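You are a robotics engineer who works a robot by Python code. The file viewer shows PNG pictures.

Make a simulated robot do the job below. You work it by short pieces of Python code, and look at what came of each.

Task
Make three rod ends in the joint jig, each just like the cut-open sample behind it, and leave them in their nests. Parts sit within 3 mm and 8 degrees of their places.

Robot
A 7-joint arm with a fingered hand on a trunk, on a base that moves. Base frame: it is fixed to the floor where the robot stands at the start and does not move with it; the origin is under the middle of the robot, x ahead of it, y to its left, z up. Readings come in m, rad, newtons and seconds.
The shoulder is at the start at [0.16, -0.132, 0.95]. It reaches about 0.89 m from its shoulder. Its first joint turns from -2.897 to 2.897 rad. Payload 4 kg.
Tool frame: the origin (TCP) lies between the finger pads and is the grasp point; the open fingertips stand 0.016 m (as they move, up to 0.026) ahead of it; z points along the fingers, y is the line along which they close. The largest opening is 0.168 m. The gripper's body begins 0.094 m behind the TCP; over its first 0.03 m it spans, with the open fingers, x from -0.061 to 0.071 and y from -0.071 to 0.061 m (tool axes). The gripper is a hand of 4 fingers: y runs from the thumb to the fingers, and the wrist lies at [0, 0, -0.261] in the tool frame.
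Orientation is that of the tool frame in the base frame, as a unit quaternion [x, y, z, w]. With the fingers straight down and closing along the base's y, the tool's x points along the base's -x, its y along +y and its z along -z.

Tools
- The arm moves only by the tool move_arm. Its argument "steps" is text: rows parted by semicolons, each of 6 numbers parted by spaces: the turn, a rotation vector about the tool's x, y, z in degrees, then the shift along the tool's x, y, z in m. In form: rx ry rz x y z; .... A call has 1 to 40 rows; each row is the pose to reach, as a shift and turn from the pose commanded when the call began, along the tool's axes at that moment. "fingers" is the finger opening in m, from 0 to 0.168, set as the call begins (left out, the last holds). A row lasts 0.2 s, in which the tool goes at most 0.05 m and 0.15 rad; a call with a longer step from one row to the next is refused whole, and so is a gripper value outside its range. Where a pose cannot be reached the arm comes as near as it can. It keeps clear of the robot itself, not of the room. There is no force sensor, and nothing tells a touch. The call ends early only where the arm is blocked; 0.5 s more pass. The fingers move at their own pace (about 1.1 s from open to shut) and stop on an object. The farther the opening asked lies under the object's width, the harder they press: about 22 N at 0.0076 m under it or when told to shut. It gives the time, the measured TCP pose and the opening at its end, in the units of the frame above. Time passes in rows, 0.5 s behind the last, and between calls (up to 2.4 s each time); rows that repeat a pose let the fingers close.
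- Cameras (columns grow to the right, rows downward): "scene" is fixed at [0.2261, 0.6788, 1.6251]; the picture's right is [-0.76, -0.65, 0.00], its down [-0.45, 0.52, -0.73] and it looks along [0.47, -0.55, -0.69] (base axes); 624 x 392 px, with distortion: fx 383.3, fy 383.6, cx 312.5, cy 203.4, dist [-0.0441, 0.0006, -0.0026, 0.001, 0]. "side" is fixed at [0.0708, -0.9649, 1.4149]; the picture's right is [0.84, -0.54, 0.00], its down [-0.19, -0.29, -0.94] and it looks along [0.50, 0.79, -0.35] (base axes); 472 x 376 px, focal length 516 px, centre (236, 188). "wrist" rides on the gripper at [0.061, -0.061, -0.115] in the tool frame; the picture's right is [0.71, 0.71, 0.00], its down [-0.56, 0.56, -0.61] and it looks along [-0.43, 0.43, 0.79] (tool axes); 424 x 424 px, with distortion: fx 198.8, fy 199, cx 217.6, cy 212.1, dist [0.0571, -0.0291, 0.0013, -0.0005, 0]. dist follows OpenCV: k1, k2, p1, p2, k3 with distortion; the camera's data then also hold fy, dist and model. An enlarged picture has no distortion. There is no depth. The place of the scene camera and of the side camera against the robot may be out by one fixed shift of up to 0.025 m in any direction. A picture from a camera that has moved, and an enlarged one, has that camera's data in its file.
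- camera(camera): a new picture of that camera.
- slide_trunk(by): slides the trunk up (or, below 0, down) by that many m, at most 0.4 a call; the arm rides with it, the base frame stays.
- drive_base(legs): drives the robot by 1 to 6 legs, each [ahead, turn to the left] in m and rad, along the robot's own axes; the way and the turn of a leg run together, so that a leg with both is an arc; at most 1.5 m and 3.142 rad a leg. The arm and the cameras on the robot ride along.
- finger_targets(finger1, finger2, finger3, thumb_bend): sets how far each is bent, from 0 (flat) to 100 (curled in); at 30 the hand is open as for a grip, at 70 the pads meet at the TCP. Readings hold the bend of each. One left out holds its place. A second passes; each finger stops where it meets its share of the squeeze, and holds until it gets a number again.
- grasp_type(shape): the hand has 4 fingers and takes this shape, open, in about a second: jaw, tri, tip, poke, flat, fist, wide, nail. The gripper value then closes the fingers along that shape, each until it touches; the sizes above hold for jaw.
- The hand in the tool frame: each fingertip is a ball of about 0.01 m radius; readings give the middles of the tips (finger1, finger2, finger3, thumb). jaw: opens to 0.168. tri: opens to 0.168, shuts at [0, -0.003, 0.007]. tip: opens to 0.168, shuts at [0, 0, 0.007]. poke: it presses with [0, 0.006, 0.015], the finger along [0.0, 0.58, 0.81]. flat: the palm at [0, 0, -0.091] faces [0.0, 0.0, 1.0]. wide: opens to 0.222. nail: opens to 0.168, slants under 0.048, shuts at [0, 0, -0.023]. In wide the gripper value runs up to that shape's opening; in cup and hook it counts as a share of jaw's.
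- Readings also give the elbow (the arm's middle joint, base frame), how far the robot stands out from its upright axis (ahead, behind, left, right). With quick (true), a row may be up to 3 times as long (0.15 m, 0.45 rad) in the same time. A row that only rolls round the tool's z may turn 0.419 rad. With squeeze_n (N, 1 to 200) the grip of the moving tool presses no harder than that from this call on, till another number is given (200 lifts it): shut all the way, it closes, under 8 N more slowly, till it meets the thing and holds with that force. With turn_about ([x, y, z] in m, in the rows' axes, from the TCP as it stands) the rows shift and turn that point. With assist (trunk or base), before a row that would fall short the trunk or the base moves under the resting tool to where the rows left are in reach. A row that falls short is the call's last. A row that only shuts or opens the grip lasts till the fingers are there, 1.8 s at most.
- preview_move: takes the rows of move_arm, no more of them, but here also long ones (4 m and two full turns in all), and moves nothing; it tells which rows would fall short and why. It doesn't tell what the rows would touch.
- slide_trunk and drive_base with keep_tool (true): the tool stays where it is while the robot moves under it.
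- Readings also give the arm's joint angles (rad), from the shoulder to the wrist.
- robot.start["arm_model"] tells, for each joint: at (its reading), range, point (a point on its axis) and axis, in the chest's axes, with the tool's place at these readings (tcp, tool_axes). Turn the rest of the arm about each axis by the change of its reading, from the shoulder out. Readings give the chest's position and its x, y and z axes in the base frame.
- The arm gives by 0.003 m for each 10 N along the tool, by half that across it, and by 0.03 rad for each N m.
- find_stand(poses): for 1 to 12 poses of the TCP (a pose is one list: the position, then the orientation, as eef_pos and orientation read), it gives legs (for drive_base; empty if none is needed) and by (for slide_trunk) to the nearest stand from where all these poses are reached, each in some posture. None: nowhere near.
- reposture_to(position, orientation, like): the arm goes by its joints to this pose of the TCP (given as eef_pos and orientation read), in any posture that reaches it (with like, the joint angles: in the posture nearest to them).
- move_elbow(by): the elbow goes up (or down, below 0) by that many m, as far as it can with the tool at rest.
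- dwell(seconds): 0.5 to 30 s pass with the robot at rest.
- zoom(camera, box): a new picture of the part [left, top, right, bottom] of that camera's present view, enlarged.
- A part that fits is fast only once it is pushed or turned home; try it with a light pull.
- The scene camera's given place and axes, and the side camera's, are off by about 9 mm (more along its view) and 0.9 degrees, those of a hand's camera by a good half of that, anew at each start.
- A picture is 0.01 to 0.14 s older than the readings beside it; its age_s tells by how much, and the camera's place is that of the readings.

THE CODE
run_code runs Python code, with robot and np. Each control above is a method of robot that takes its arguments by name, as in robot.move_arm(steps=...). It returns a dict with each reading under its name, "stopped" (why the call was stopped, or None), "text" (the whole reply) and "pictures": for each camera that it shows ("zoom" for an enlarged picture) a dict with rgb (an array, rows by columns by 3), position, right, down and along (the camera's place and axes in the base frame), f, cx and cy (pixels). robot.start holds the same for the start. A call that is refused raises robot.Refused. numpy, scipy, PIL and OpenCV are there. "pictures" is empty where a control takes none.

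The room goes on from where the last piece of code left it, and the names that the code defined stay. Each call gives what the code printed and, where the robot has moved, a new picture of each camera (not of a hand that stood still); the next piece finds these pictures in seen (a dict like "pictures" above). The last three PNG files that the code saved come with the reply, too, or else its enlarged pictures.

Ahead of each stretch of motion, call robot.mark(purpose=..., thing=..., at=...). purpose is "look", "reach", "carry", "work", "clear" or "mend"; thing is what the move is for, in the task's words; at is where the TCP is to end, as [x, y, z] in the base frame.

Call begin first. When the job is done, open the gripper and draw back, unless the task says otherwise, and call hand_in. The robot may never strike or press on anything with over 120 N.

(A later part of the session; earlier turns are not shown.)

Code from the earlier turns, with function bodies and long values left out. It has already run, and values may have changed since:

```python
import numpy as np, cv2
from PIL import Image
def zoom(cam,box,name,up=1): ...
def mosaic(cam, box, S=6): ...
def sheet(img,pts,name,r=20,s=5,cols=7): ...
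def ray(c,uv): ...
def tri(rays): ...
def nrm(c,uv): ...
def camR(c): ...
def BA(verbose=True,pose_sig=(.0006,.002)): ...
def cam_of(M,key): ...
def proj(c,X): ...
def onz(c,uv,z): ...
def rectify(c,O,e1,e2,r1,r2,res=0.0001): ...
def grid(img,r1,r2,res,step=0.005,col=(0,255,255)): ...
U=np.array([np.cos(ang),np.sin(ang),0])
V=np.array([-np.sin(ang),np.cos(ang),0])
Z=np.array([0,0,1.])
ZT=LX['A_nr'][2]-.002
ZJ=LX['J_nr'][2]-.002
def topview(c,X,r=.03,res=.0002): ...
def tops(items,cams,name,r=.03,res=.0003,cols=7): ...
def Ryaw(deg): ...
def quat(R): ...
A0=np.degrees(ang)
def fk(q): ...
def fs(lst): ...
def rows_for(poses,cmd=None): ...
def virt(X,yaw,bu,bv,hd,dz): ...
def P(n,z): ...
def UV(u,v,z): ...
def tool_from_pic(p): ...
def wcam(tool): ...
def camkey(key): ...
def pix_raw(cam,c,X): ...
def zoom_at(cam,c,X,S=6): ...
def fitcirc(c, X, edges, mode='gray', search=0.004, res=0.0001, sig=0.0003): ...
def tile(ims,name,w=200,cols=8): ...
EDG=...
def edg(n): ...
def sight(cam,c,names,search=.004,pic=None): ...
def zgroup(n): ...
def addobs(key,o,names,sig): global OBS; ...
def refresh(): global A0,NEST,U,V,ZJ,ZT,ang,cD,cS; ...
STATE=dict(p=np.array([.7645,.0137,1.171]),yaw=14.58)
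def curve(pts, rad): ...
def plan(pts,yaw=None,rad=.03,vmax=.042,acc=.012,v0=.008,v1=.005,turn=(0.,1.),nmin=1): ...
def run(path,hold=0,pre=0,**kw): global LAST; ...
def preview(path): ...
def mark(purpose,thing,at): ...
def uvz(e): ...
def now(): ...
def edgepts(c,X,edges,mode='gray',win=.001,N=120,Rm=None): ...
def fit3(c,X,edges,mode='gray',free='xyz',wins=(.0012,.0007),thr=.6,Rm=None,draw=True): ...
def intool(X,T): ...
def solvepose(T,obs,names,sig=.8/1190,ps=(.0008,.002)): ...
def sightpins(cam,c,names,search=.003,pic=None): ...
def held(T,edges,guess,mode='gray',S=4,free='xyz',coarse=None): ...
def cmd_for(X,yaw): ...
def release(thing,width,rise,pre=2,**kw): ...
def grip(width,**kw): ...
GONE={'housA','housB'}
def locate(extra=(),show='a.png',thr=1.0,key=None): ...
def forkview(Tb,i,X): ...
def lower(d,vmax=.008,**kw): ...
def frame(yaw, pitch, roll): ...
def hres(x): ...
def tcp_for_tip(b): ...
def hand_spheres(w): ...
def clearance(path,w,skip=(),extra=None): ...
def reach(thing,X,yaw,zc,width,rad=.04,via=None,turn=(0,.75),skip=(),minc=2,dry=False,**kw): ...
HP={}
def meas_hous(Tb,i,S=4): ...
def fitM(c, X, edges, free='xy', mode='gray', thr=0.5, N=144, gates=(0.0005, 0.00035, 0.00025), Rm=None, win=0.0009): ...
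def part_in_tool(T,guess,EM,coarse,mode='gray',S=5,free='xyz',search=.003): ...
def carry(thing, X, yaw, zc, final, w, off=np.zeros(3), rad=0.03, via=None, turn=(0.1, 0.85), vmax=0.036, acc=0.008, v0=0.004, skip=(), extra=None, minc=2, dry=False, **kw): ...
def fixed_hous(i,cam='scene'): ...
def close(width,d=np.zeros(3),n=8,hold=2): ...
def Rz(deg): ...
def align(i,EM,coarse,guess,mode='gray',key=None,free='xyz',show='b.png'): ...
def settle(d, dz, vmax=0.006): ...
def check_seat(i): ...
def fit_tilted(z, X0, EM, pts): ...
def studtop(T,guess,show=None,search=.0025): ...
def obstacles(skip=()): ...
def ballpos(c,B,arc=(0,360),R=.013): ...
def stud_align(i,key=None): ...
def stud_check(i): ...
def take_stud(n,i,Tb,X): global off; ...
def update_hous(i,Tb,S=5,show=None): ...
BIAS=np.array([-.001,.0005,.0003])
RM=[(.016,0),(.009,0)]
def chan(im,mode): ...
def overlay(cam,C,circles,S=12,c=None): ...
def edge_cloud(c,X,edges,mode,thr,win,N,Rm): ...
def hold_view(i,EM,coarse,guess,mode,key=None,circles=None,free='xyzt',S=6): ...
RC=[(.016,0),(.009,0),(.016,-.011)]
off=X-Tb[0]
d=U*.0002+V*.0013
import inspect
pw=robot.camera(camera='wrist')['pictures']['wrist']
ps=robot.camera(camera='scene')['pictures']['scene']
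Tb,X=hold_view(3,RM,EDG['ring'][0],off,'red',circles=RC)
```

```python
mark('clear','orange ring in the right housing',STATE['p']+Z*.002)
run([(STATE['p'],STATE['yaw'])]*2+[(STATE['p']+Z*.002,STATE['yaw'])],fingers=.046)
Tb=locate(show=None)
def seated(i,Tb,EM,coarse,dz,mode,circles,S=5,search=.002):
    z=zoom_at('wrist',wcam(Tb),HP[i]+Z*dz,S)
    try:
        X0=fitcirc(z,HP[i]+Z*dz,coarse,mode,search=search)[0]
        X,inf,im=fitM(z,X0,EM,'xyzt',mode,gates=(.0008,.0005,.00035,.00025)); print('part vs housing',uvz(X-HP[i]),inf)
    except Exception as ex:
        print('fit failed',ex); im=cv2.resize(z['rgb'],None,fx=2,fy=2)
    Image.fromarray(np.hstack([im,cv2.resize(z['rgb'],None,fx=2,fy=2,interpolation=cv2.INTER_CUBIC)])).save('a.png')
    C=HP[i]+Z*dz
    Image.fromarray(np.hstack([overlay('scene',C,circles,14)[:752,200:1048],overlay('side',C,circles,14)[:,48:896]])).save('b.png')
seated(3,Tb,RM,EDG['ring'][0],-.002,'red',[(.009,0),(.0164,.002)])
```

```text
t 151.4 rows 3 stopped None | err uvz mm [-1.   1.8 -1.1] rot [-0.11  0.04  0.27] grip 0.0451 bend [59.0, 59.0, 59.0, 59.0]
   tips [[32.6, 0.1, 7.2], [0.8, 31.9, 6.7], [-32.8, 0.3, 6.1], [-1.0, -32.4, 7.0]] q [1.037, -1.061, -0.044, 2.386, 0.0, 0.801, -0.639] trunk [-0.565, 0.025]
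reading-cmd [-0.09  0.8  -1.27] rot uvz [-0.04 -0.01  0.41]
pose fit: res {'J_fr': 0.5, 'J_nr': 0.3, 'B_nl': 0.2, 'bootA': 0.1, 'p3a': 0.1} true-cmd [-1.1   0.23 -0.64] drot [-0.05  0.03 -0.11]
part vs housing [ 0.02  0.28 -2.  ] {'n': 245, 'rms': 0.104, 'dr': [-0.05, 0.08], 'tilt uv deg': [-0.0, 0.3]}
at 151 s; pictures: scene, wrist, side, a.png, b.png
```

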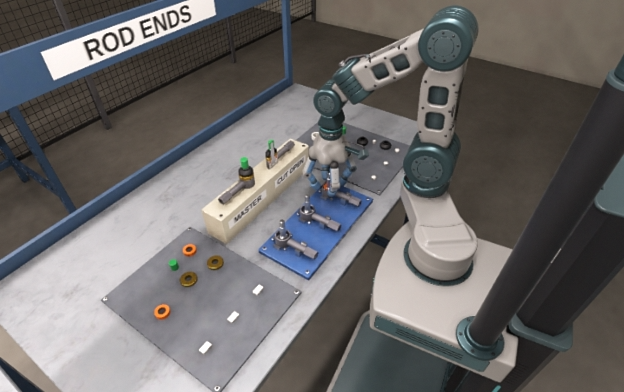

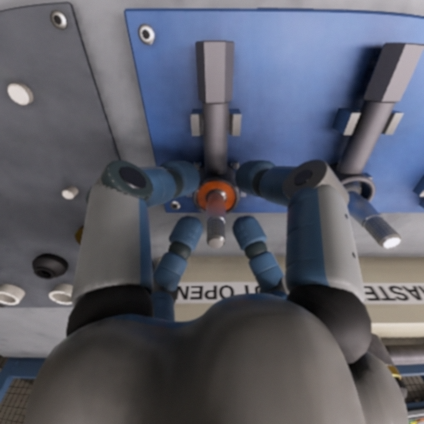

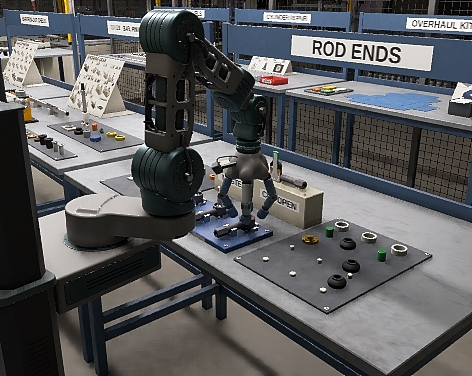

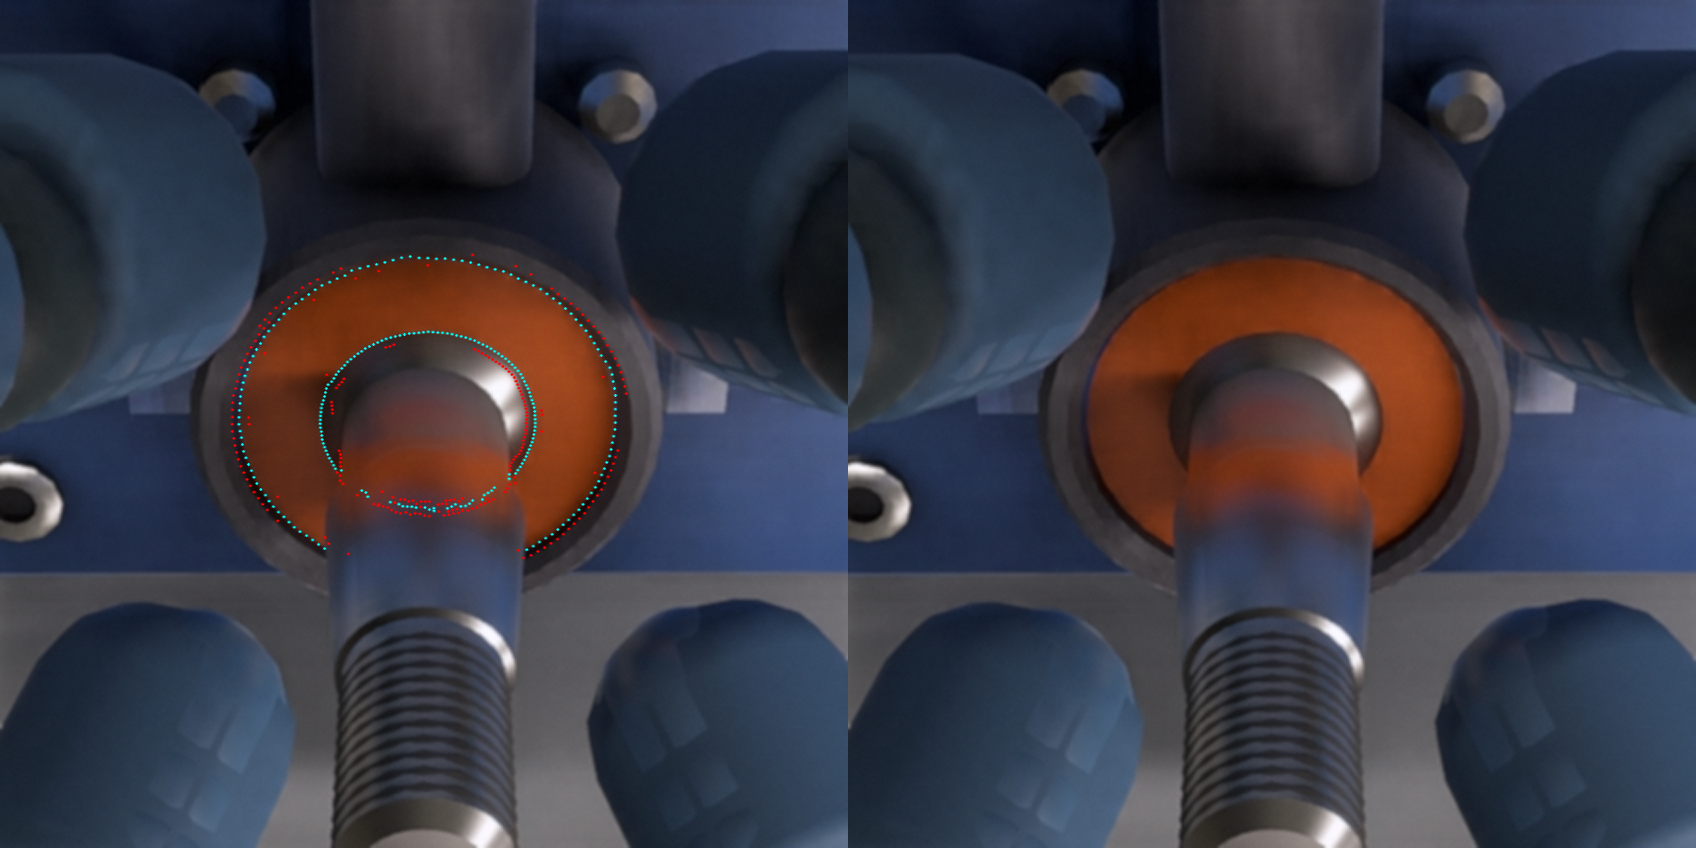

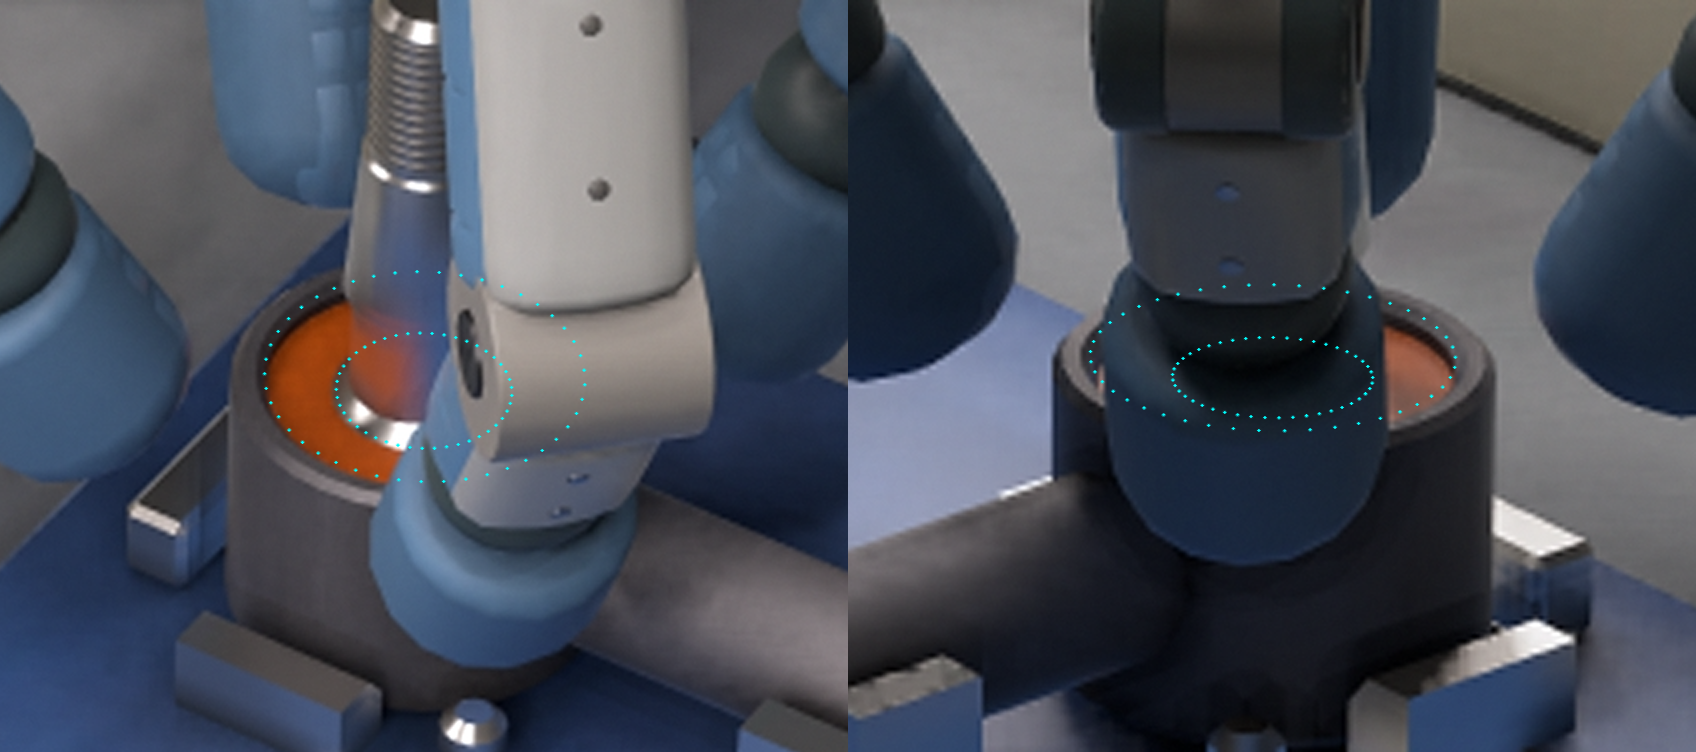

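```python
zc=ZJ+.112
reach('orange ring',P('ringA',ZT+.0179),A0-45,zc,.043,rad=.03,via=[UV(.735,.20,zc),UV(.80,.285,zc-.005)],skip=['ringA'],dry=True)
print(GONE)
```

```text
clearance [('nest3', -1.1), ('nest3top', 6.8), ('shank3', 10.6)] 19 every row is in reach
{'seatB', 'studB', 'housB', 'studA', 'housA', 'housC', 'studC', 'ringC', 'seatA', 'seatC'}
at 151 s; pictures: scene, wrist, side
```

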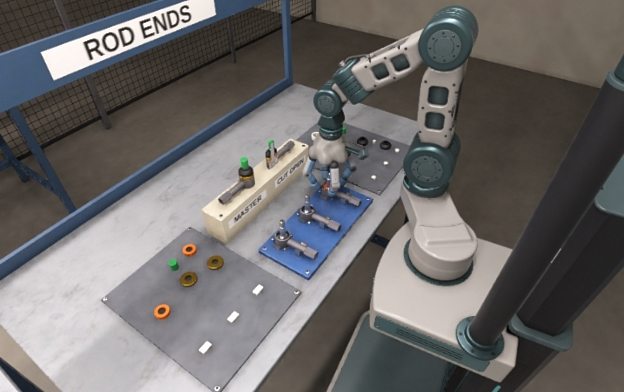

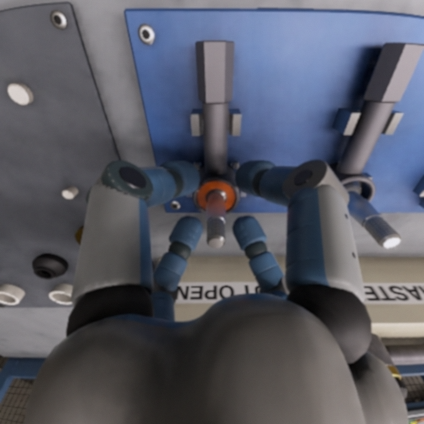

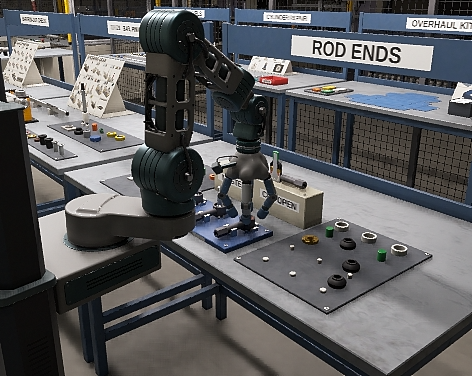

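```python
zc=ZJ+.114
reach('orange ring',P('ringA',ZT+.0179),A0-45,zc,.046,rad=.028,via=[UV(.735,.20,zc),UV(.80,.285,zc-.005)],skip=['ringA','nest3'])
def at_part(name,h,EM,coarse,mode,circles,S=5,free='xy',search=.003):
    Tb=locate(show=None); G=P(name,ZT+h)
    z=zoom_at('wrist',wcam(Tb),G,S); X0=fitcirc(z,G,coarse,mode,search=search)[0]; X0[2]=G[2]
    X,inf,im=fitM(z,X0,EM,free,mode,gates=(.0008,.0005,.00035,.00025))
    print('part vs known',uvz(X-G),inf,'| in tool',intool(X,Tb),'| part - TCP uvz',uvz(X-Tb[0]),'TCP over tray %.1f'%((Tb[0][2]-ZT)*1e3))
    Image.fromarray(np.hstack([im,cv2.resize(z['rgb'],None,fx=2,fy=2,interpolation=cv2.INTER_CUBIC)])).save('a.png')
    Image.fromarray(np.hstack([overlay('scene',X,circles,12)[:752,200:1048],overlay('side',X,circles,12)[:,48:896]])).save('b.png')
    return Tb,X
Tb,X=at_part('ringA',.011,RM,EDG['ring'][0],'red',RC)
```

```text
clearance [('block', 10.8), ('shank3', 11.2), ('capA', 12.2)] 19 every row is in reach
t 155.5 rows 19 stopped None | err uvz mm [-2.2  0.3  1.6] rot [-0.07  0.15  0.16] grip 0.0455 bend [59.0, 59.0, 59.0, 59.0]
   tips [[32.6, 0.1, 7.2], [0.8, 31.9, 6.7], [-32.2, 0.2, 7.1], [-1.0, -32.4, 7.0]] q [0.192, -0.731, 0.747, 1.356, 0.0, 1.04, -0.124] trunk [-0.565, 0.025]
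reading-cmd [0.52 0.74 1.62] rot uvz [ 0.   -0.    0.19]
pose fit: res {'A_fr': 0.3, 'ringA': 0.4, 'coverA': 0.1, 'coverB': 0.2} true-cmd [-0.74  0.33  1.61] drot [-0.01 -0.02  0.02]
part vs known [-0.   -0.04  0.  ] {'n': 286, 'rms': 0.046, 'dr': [0.03, 0.04]} | in tool [-0.46  0.24 -8.21] | part - TCP uvz [-0.46  0.24 -8.21] TCP over tray 19.2
at 156 s; pictures: scene, wrist, side, a.png, b.png
```

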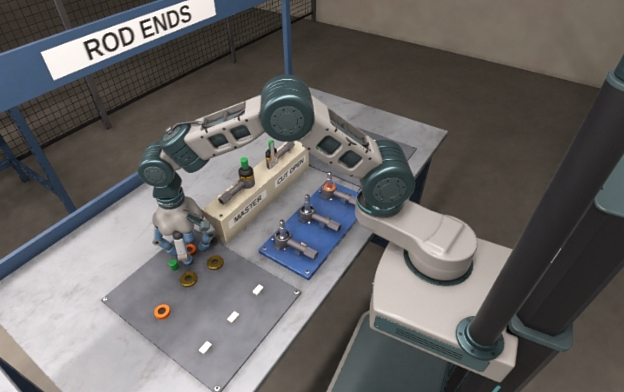

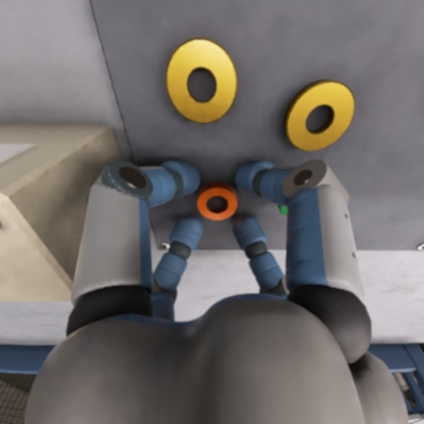

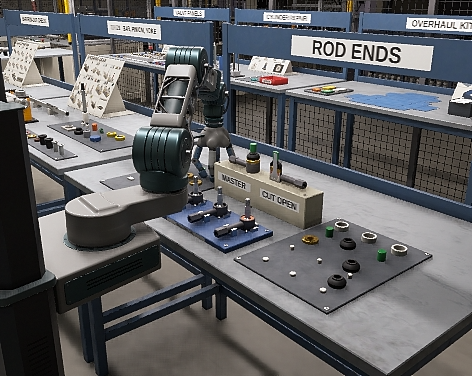

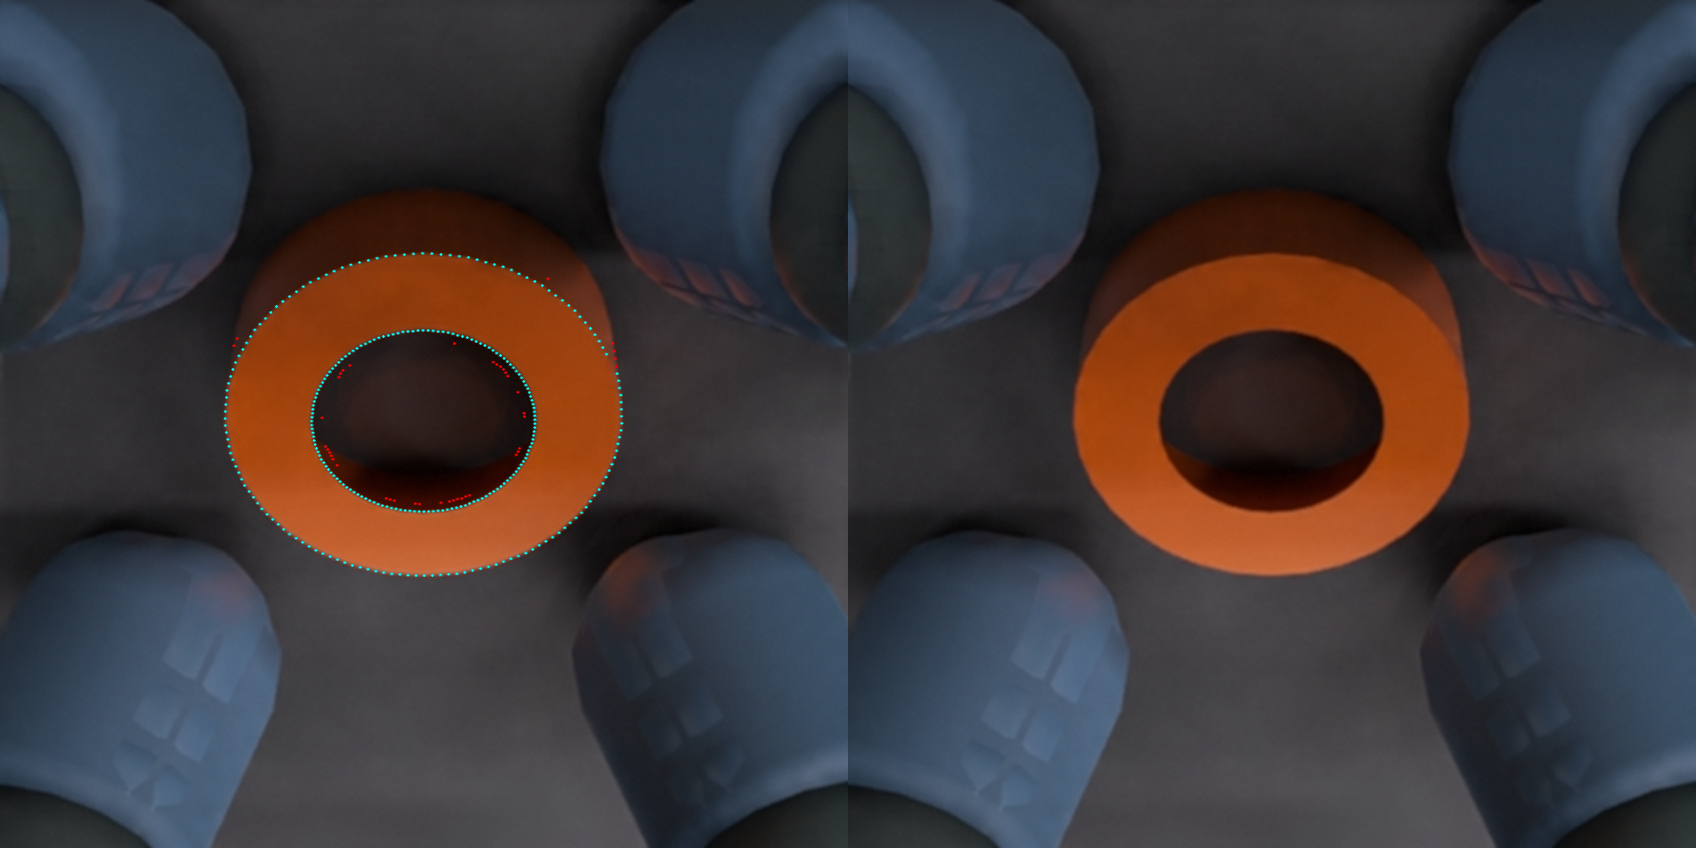

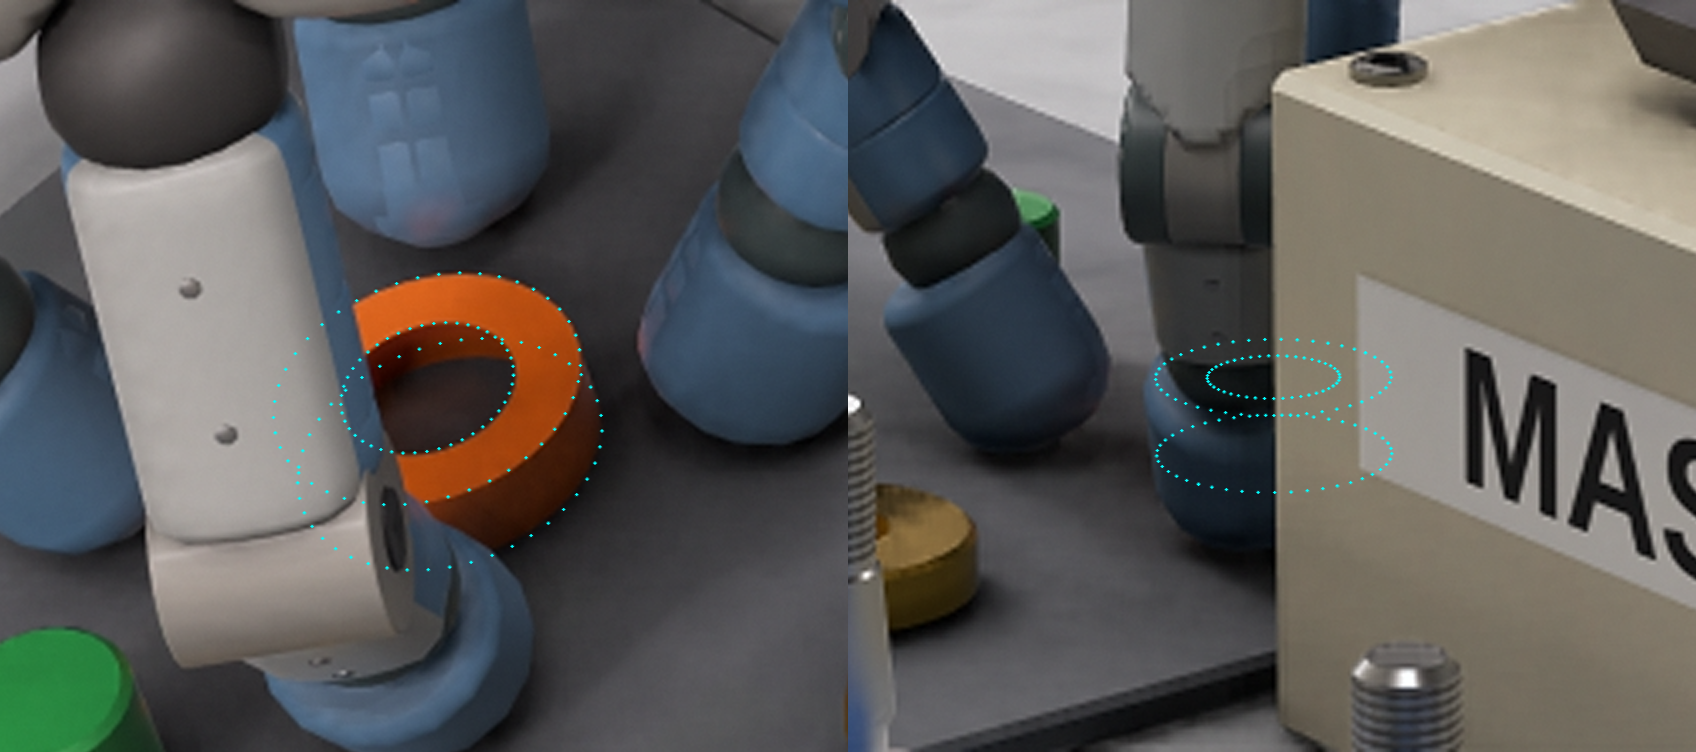

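```python
close(.022,V*.0004-Z*.0010,n=5,hold=3)
GONE.add('ringA')
mark('carry','orange ring to the middle housing',HP[2]+Z*.015)
run(plan([STATE['p']+Z*.014],vmax=.008,acc=.004,v0=.003,v1=.006))
def held(EM,coarse,guess,mode,circles,S=6,free='xyzt'):
    Tb=locate(show=None); X,im=part_in_tool(Tb,guess,EM,coarse,mode,S=S,free=free,search=.002)
    z=zoom_at('wrist',wcam(Tb),X,3)
    Image.fromarray(np.hstack([im,cv2.resize(z['rgb'],None,fx=2,fy=2,interpolation=cv2.INTER_CUBIC)])).save('a.png')
    Image.fromarray(np.hstack([overlay('scene',X,circles,12)[:752,200:1048],overlay('side',X,circles,12)[:,48:896]])).save('b.png')
    print('part over tray %.1f'%((X[2]-ZT)*1e3)); return Tb,X
Tb,X=held(RM,EDG['ring'][0],off,'red',RC)
```

```text
t 156.4 rows 4 stopped None | err uvz mm [-1.   1.3  1.6] rot [-0.11  0.04  0.27] grip 0.0323 bend [64.0, 64.0, 64.0, 62.0]
   tips [[23.1, 0.1, 5.2], [-0.2, 21.4, 5.1], [-22.5, -0.4, 6.3], [-0.1, -23.9, 5.7]] q [0.192, -0.731, 0.749, 1.358, 0.0, 1.038, -0.122] trunk [-0.565, 0.025]
t 157.3 rows 3 stopped None | err uvz mm [-1.9  0.5  1.1] rot [-0.11  0.04  0.27] grip 0.0317 bend [64.0, 64.0, 64.0, 62.0]
   tips [[23.1, 0.1, 5.2], [-0.2, 21.4, 5.1], [-22.5, -0.4, 6.3], [-0.1, -23.9, 5.7]] q [0.188, -0.726, 0.723, 1.354, -0.002, 1.066, -0.122] trunk [-0.565, 0.025]
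reading-cmd [-1.23 -0.08  0.36] rot uvz [-0.09  0.04  0.3 ]
pose fit: res {'A_fl': 0.2, 'A_fr': 0.3, 'coverA': 0.4, 'coverB': 0.4} true-cmd [-1.26  0.58 -0.61] drot [ 0.05 -0.02 -0.05]
in tool [-1.05 -0.02 -6.54] {'n': 250, 'rms': 0.084, 'dr': [-0.08, 0.05], 'tilt uv deg': [-0.6, 0.0]}
part over tray 23.5
at 157 s; pictures: scene, wrist, side, a.png, b.png
```

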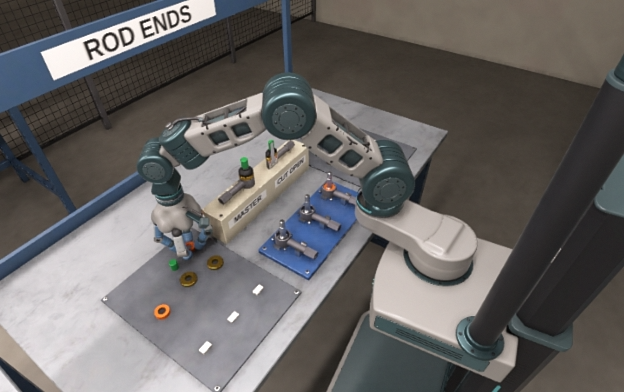

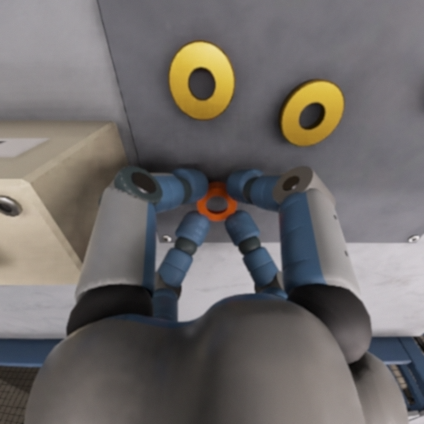

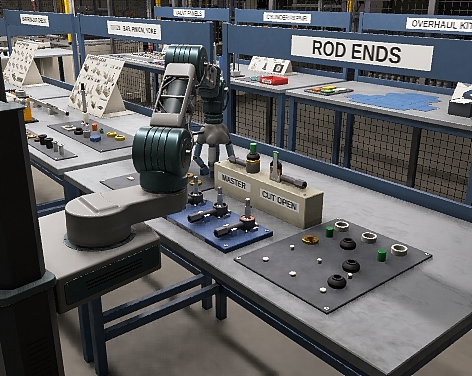

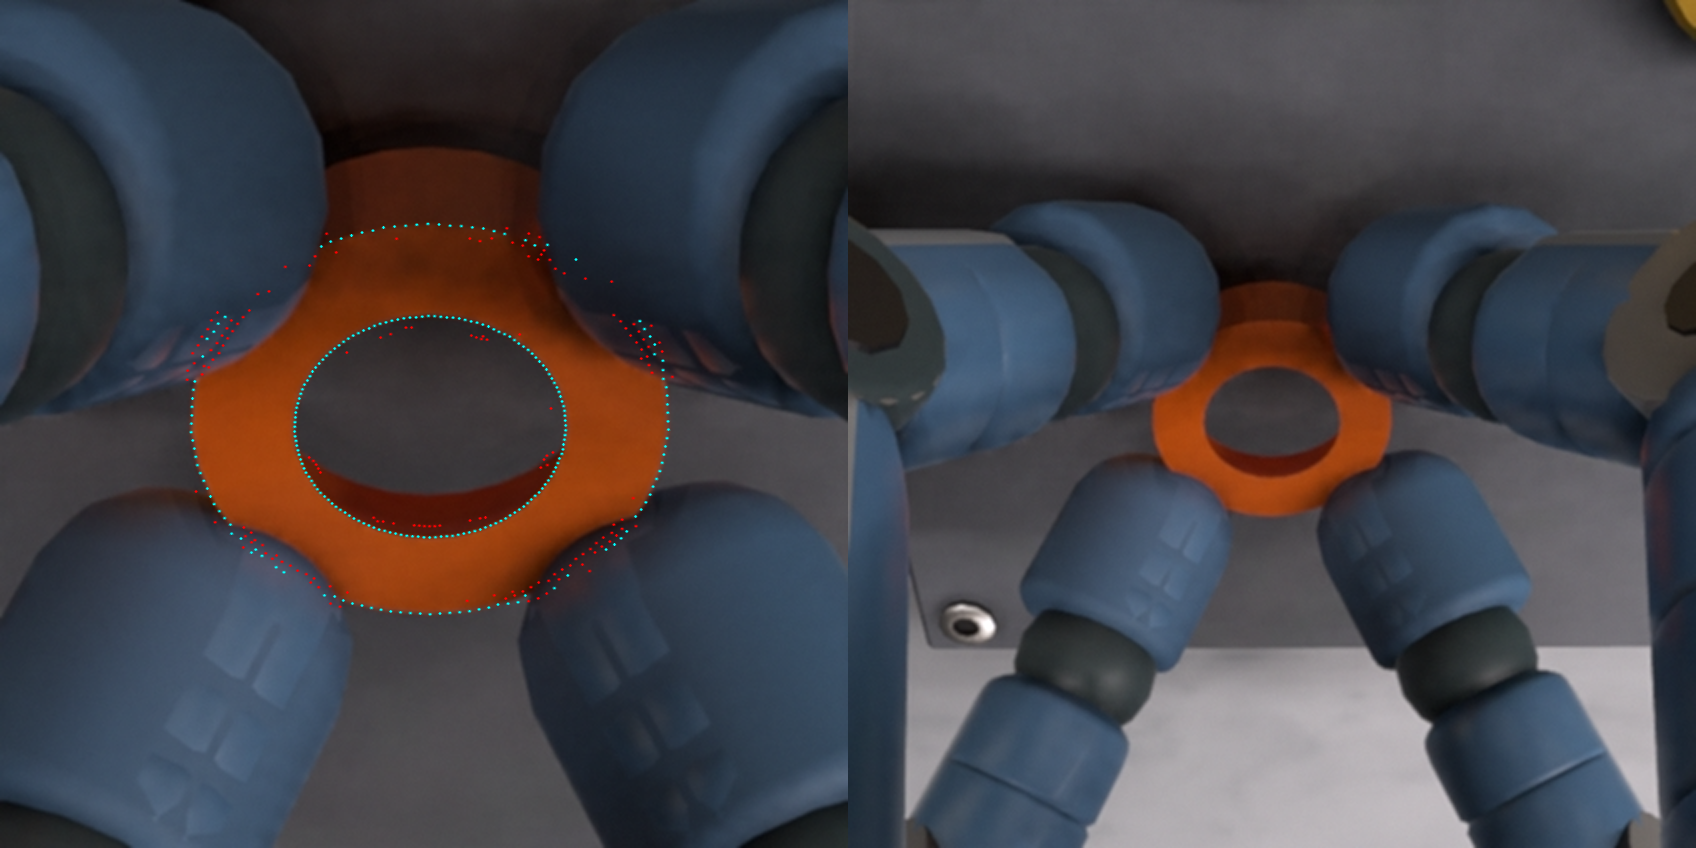

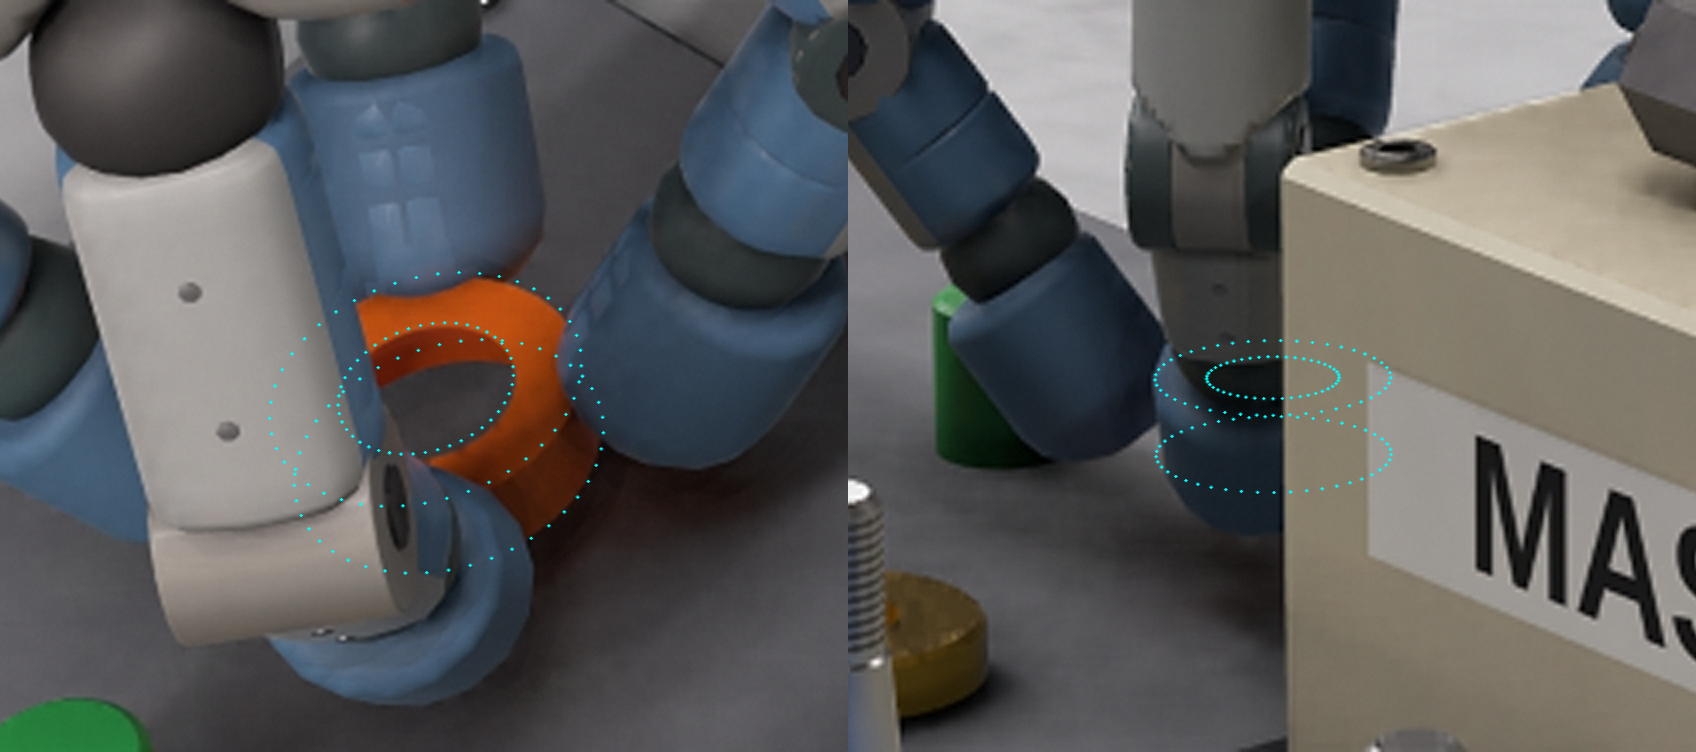

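```python
off=X-Tb[0]; zc=ZJ+.116
held_sph=lambda r,z0,z1:np.array([(r*np.cos(a)-0,r*np.sin(a),z,.003) for a in np.radians(np.arange(0,360,30)) for z in(z0,z1)])
carry('orange ring to the middle housing',HP[2]+Z*(.028-off[2]),A0-45,zc,HP[2]+Z*.015,.028,off=off,rad=.025,via=[UV(.80,.285,zc),UV(.735,.20,zc)],extra=held_sph(.013,.010,.015),skip=['nest2top'])
Tb,X=hold_view(2,RM,EDG['ring'][0],off,'red',circles=RC)
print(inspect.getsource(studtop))
S_=studtop(Tb,HP[2]+Z*.05,'c.png'); print(S_)
```

```text
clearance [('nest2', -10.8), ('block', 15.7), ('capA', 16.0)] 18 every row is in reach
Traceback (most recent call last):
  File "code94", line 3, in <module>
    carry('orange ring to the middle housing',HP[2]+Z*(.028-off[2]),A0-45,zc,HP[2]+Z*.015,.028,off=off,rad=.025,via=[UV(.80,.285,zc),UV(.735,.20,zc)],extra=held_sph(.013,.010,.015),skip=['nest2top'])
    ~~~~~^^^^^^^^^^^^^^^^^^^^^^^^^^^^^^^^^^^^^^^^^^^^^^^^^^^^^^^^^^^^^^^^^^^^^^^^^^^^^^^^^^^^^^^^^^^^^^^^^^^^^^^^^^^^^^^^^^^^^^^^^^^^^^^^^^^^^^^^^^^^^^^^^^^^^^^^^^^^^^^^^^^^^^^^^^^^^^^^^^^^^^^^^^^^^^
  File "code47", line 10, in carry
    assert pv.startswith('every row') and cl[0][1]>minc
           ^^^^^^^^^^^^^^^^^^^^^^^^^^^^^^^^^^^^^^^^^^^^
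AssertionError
at 157 s; pictures: scene, wrist, side
```

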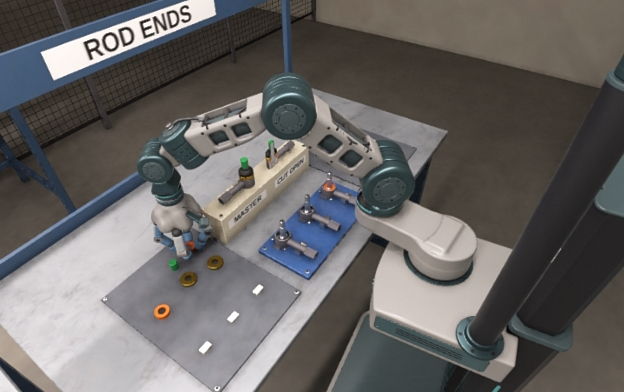

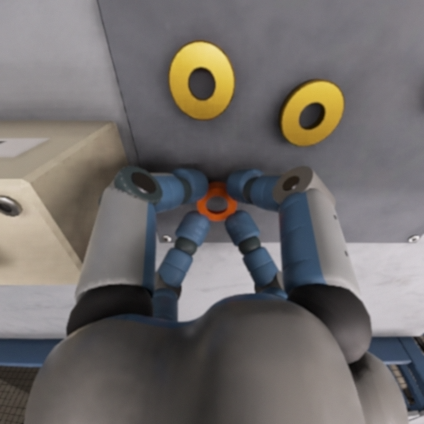

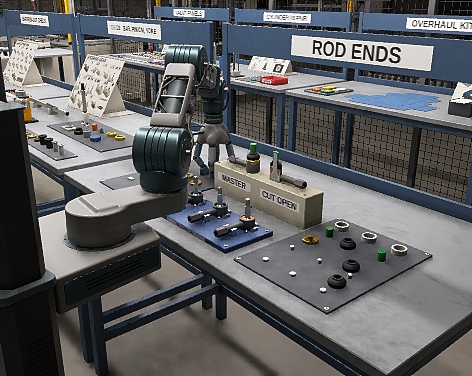

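```python
def carry2(thing,i,ztop,yaw,zc,off,h,w,via,rad=.025,extra=None,final=None,vmax=.036,acc=.008,v0=.004,turn=(.1,.85),gap=.006,vdown=.008,skip=(),dry=False,minc=2):
    # to a point with the part's bottom 'gap' over the stud's top, then straight down till the part's top is ztop over the rim
    base=HP[i]-(U*BIAS[0]+V*BIAS[1]+Z*BIAS[2])-off
    t1=base+Z*(.050+gap+h); t2=base+Z*ztop
    pts=[np.r_[STATE['p'][:2],zc]]+via+[np.r_[t1[:2],zc],t1]
    p1=plan(pts,yaw,rad=rad,turn=turn,vmax=vmax,acc=acc,v0=v0,v1=.005)
    cl=clearance([(STATE['p'],STATE['yaw'])]+p1,w,skip,extra)
    p2=[]
    if t2[2]<t1[2]-.0005:
        keep=dict(STATE); STATE['p'],STATE['yaw']=t1,yaw
        p2=plan([t2],vmax=vdown,acc=.003,v0=.004,v1=.003); STATE.update(keep)
    path=p1+p2; pv=preview(path); print('clearance',cl,len(p1),len(p2),pv)
    if dry: return
    assert pv.startswith('every row') and cl[0][1]>minc and len(path)<=40
    mark('carry',thing,final if final is not None else t2); return run(path)
carry2('orange ring to the middle housing',2,.028,A0-45,ZJ+.118,off,.011,.028,[UV(.80,.285,ZJ+.118),UV(.735,.20,ZJ+.118)],extra=held_sph(.013,.010,.015),dry=True)
```

```text
clearance [('nest2top', 5.3), ('block', 15.7), ('capA', 16.0)] 17 6 every row is in reach
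at 157 s; pictures: scene, wrist, side
```

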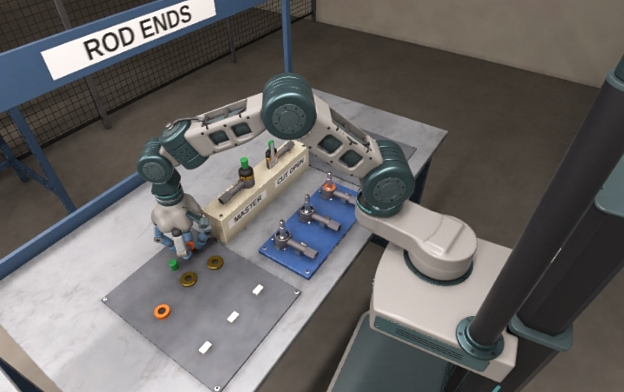

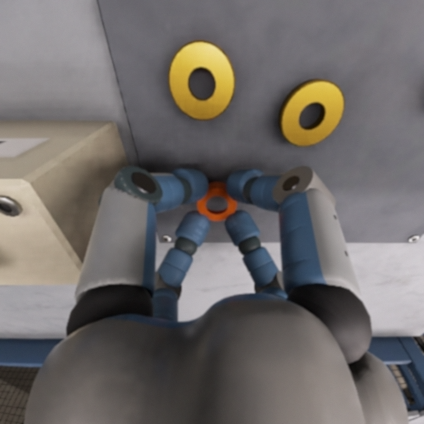

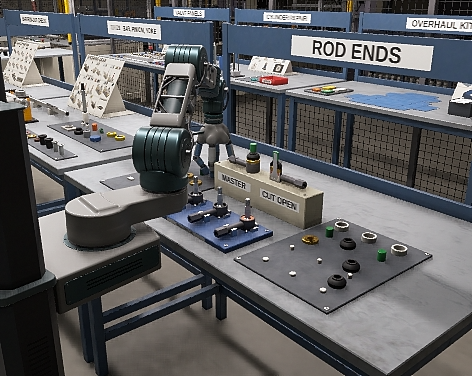

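```python
def nests(circles,zc=.02,S=9,name='a.png'):
    rows=[]
    for cam in('scene','side'):
        r=[]
        for i in(1,2,3):
            im=overlay(cam,HP[i]+Z*zc,[(a,b-zc) for a,b in circles],S); h,w=im.shape[:2]
            r.append(im[h//2-370:h//2+370,w//2-280:w//2+280])
        rows.append(np.hstack(r))
    Image.fromarray(np.vstack(rows)).save(name)
nests([(.0045,.05),(.02,-.0008)])
```

```text
at 157 s; pictures: a.png
```

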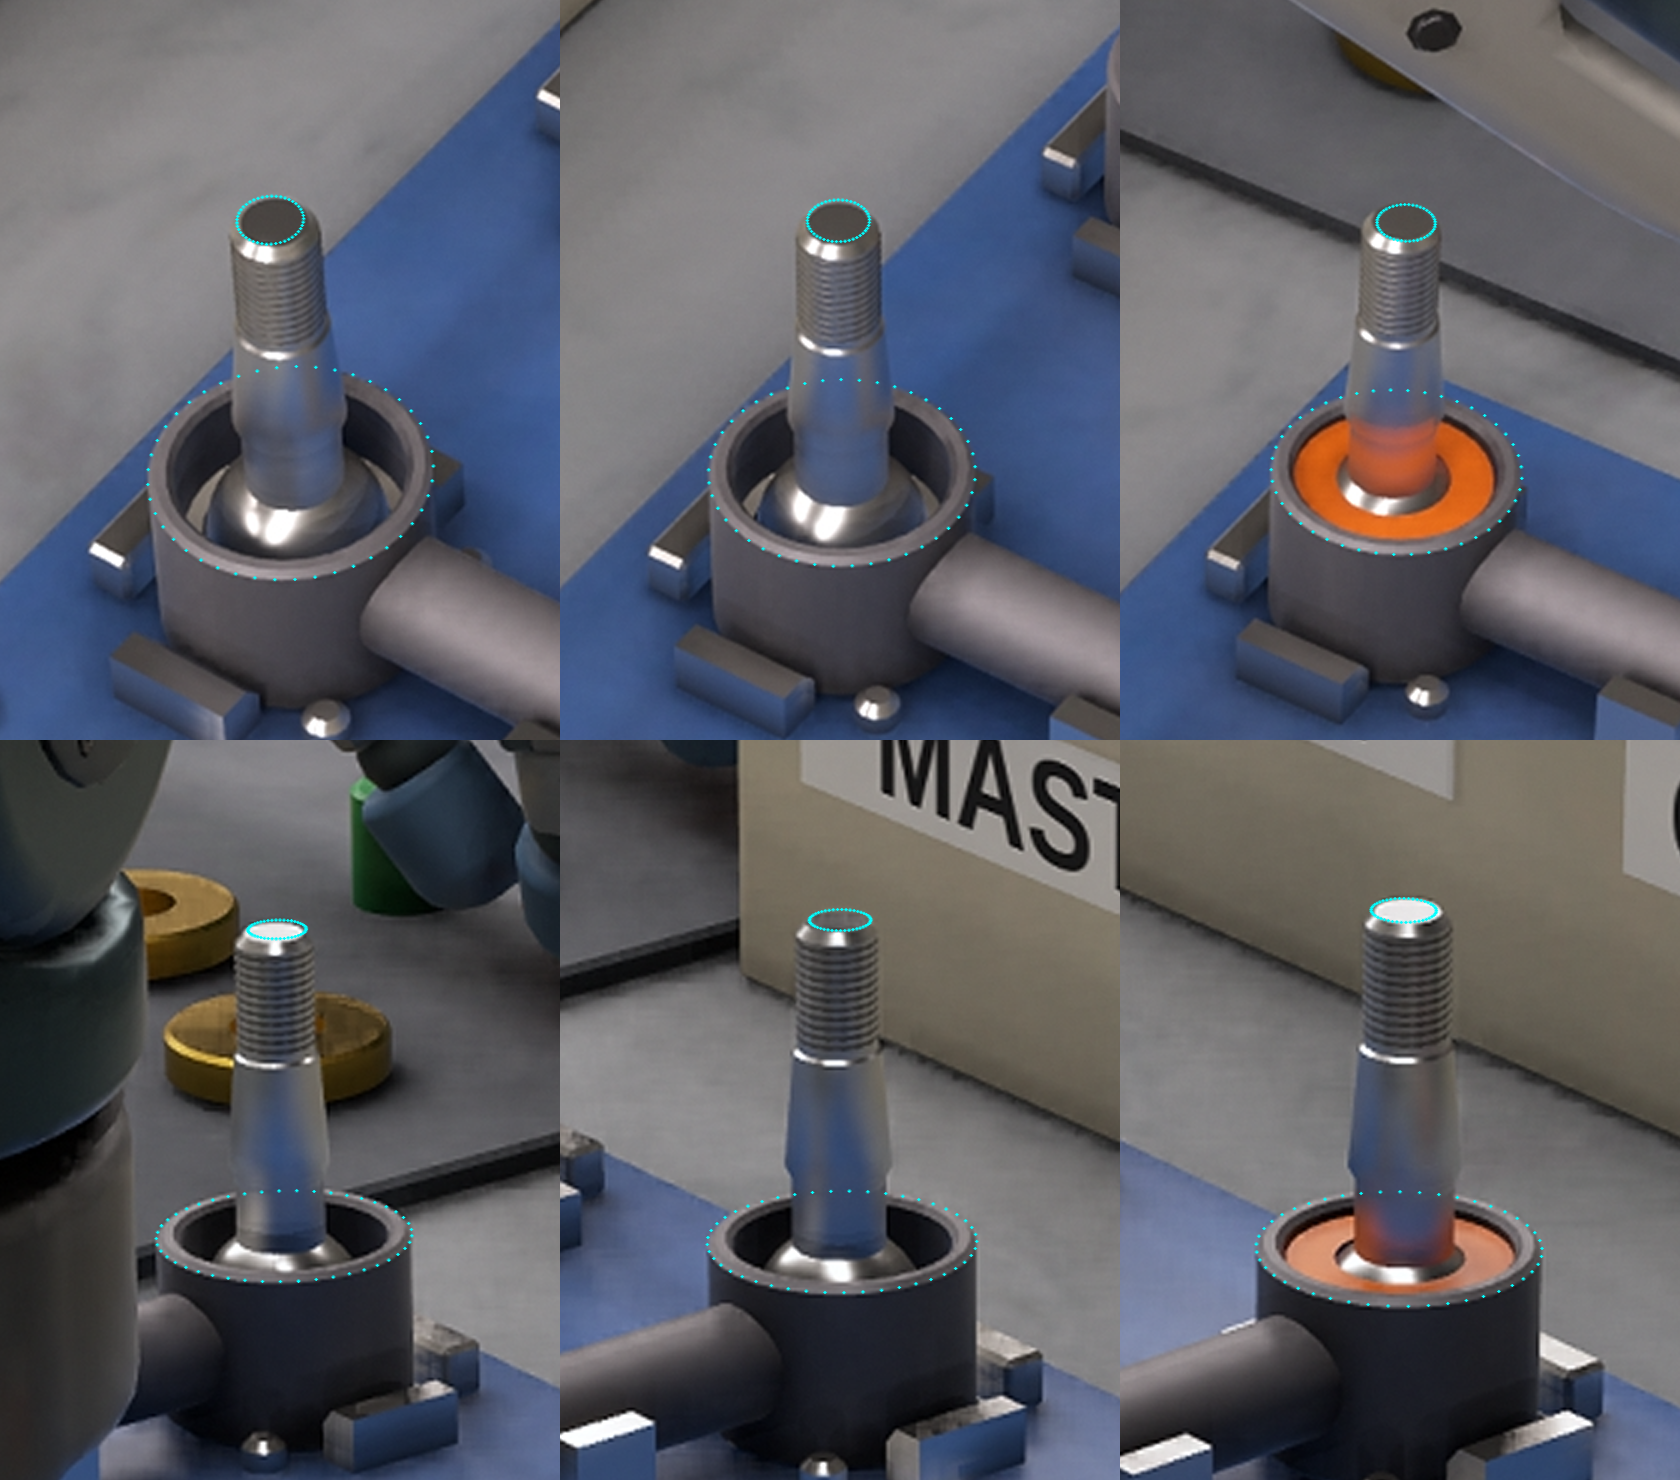

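```python
carry2('orange ring to the middle housing',2,.026,A0-45,ZJ+.118,off,.011,.028,[UV(.80,.285,ZJ+.118),UV(.735,.20,ZJ+.118)],extra=held_sph(.013,.010,.015),final=HP[2]+Z*.015)
Tb,X=hold_view(2,RM,EDG['ring'][0],off,'red',circles=RC)
```

```text
clearance [('nest2top', 5.3), ('block', 15.7), ('capA', 16.0)] 17 6 every row is in reach
t 162.4 rows 23 stopped None | err uvz mm [-0.6  0.7 -1. ] rot [0.04 0.11 0.27] grip 0.0317 bend [64.0, 64.0, 64.0, 62.0]
   tips [[23.1, 0.1, 5.2], [-0.2, 21.4, 5.1], [-22.5, -0.4, 6.3], [-0.1, -23.9, 5.7]] q [0.763, -1.119, -0.105, 2.386, 0.0, 0.862, -0.305] trunk [-0.565, 0.025]
reading-cmd [-1.04  0.87 -0.52] rot uvz [-0.09  0.06  0.24]
pose fit: res {'S_l': 0.1, 'coverA': 0.2, 'p1b': 0.7, 'p2a': 0.7, 'p3a': 0.1} true-cmd [-1.09  0.87 -0.5 ] drot [ 0.04 -0.01  0.  ]
in tool [-0.95 -0.04 -6.51] {'n': 211, 'rms': 0.093, 'dr': [-0.06, 0.04], 'tilt uv deg': [0.6, -0.3]}
housing now vs known [-0.19 -0.02  0.  ] {'n': 165, 'rms': 0.108, 'dr': [0.0, 0.05, -0.18, -0.07]}
part vs known housing [ 0.02  0.35 25.23]
at 162 s; pictures: scene, wrist, side, a.png, b.png
```

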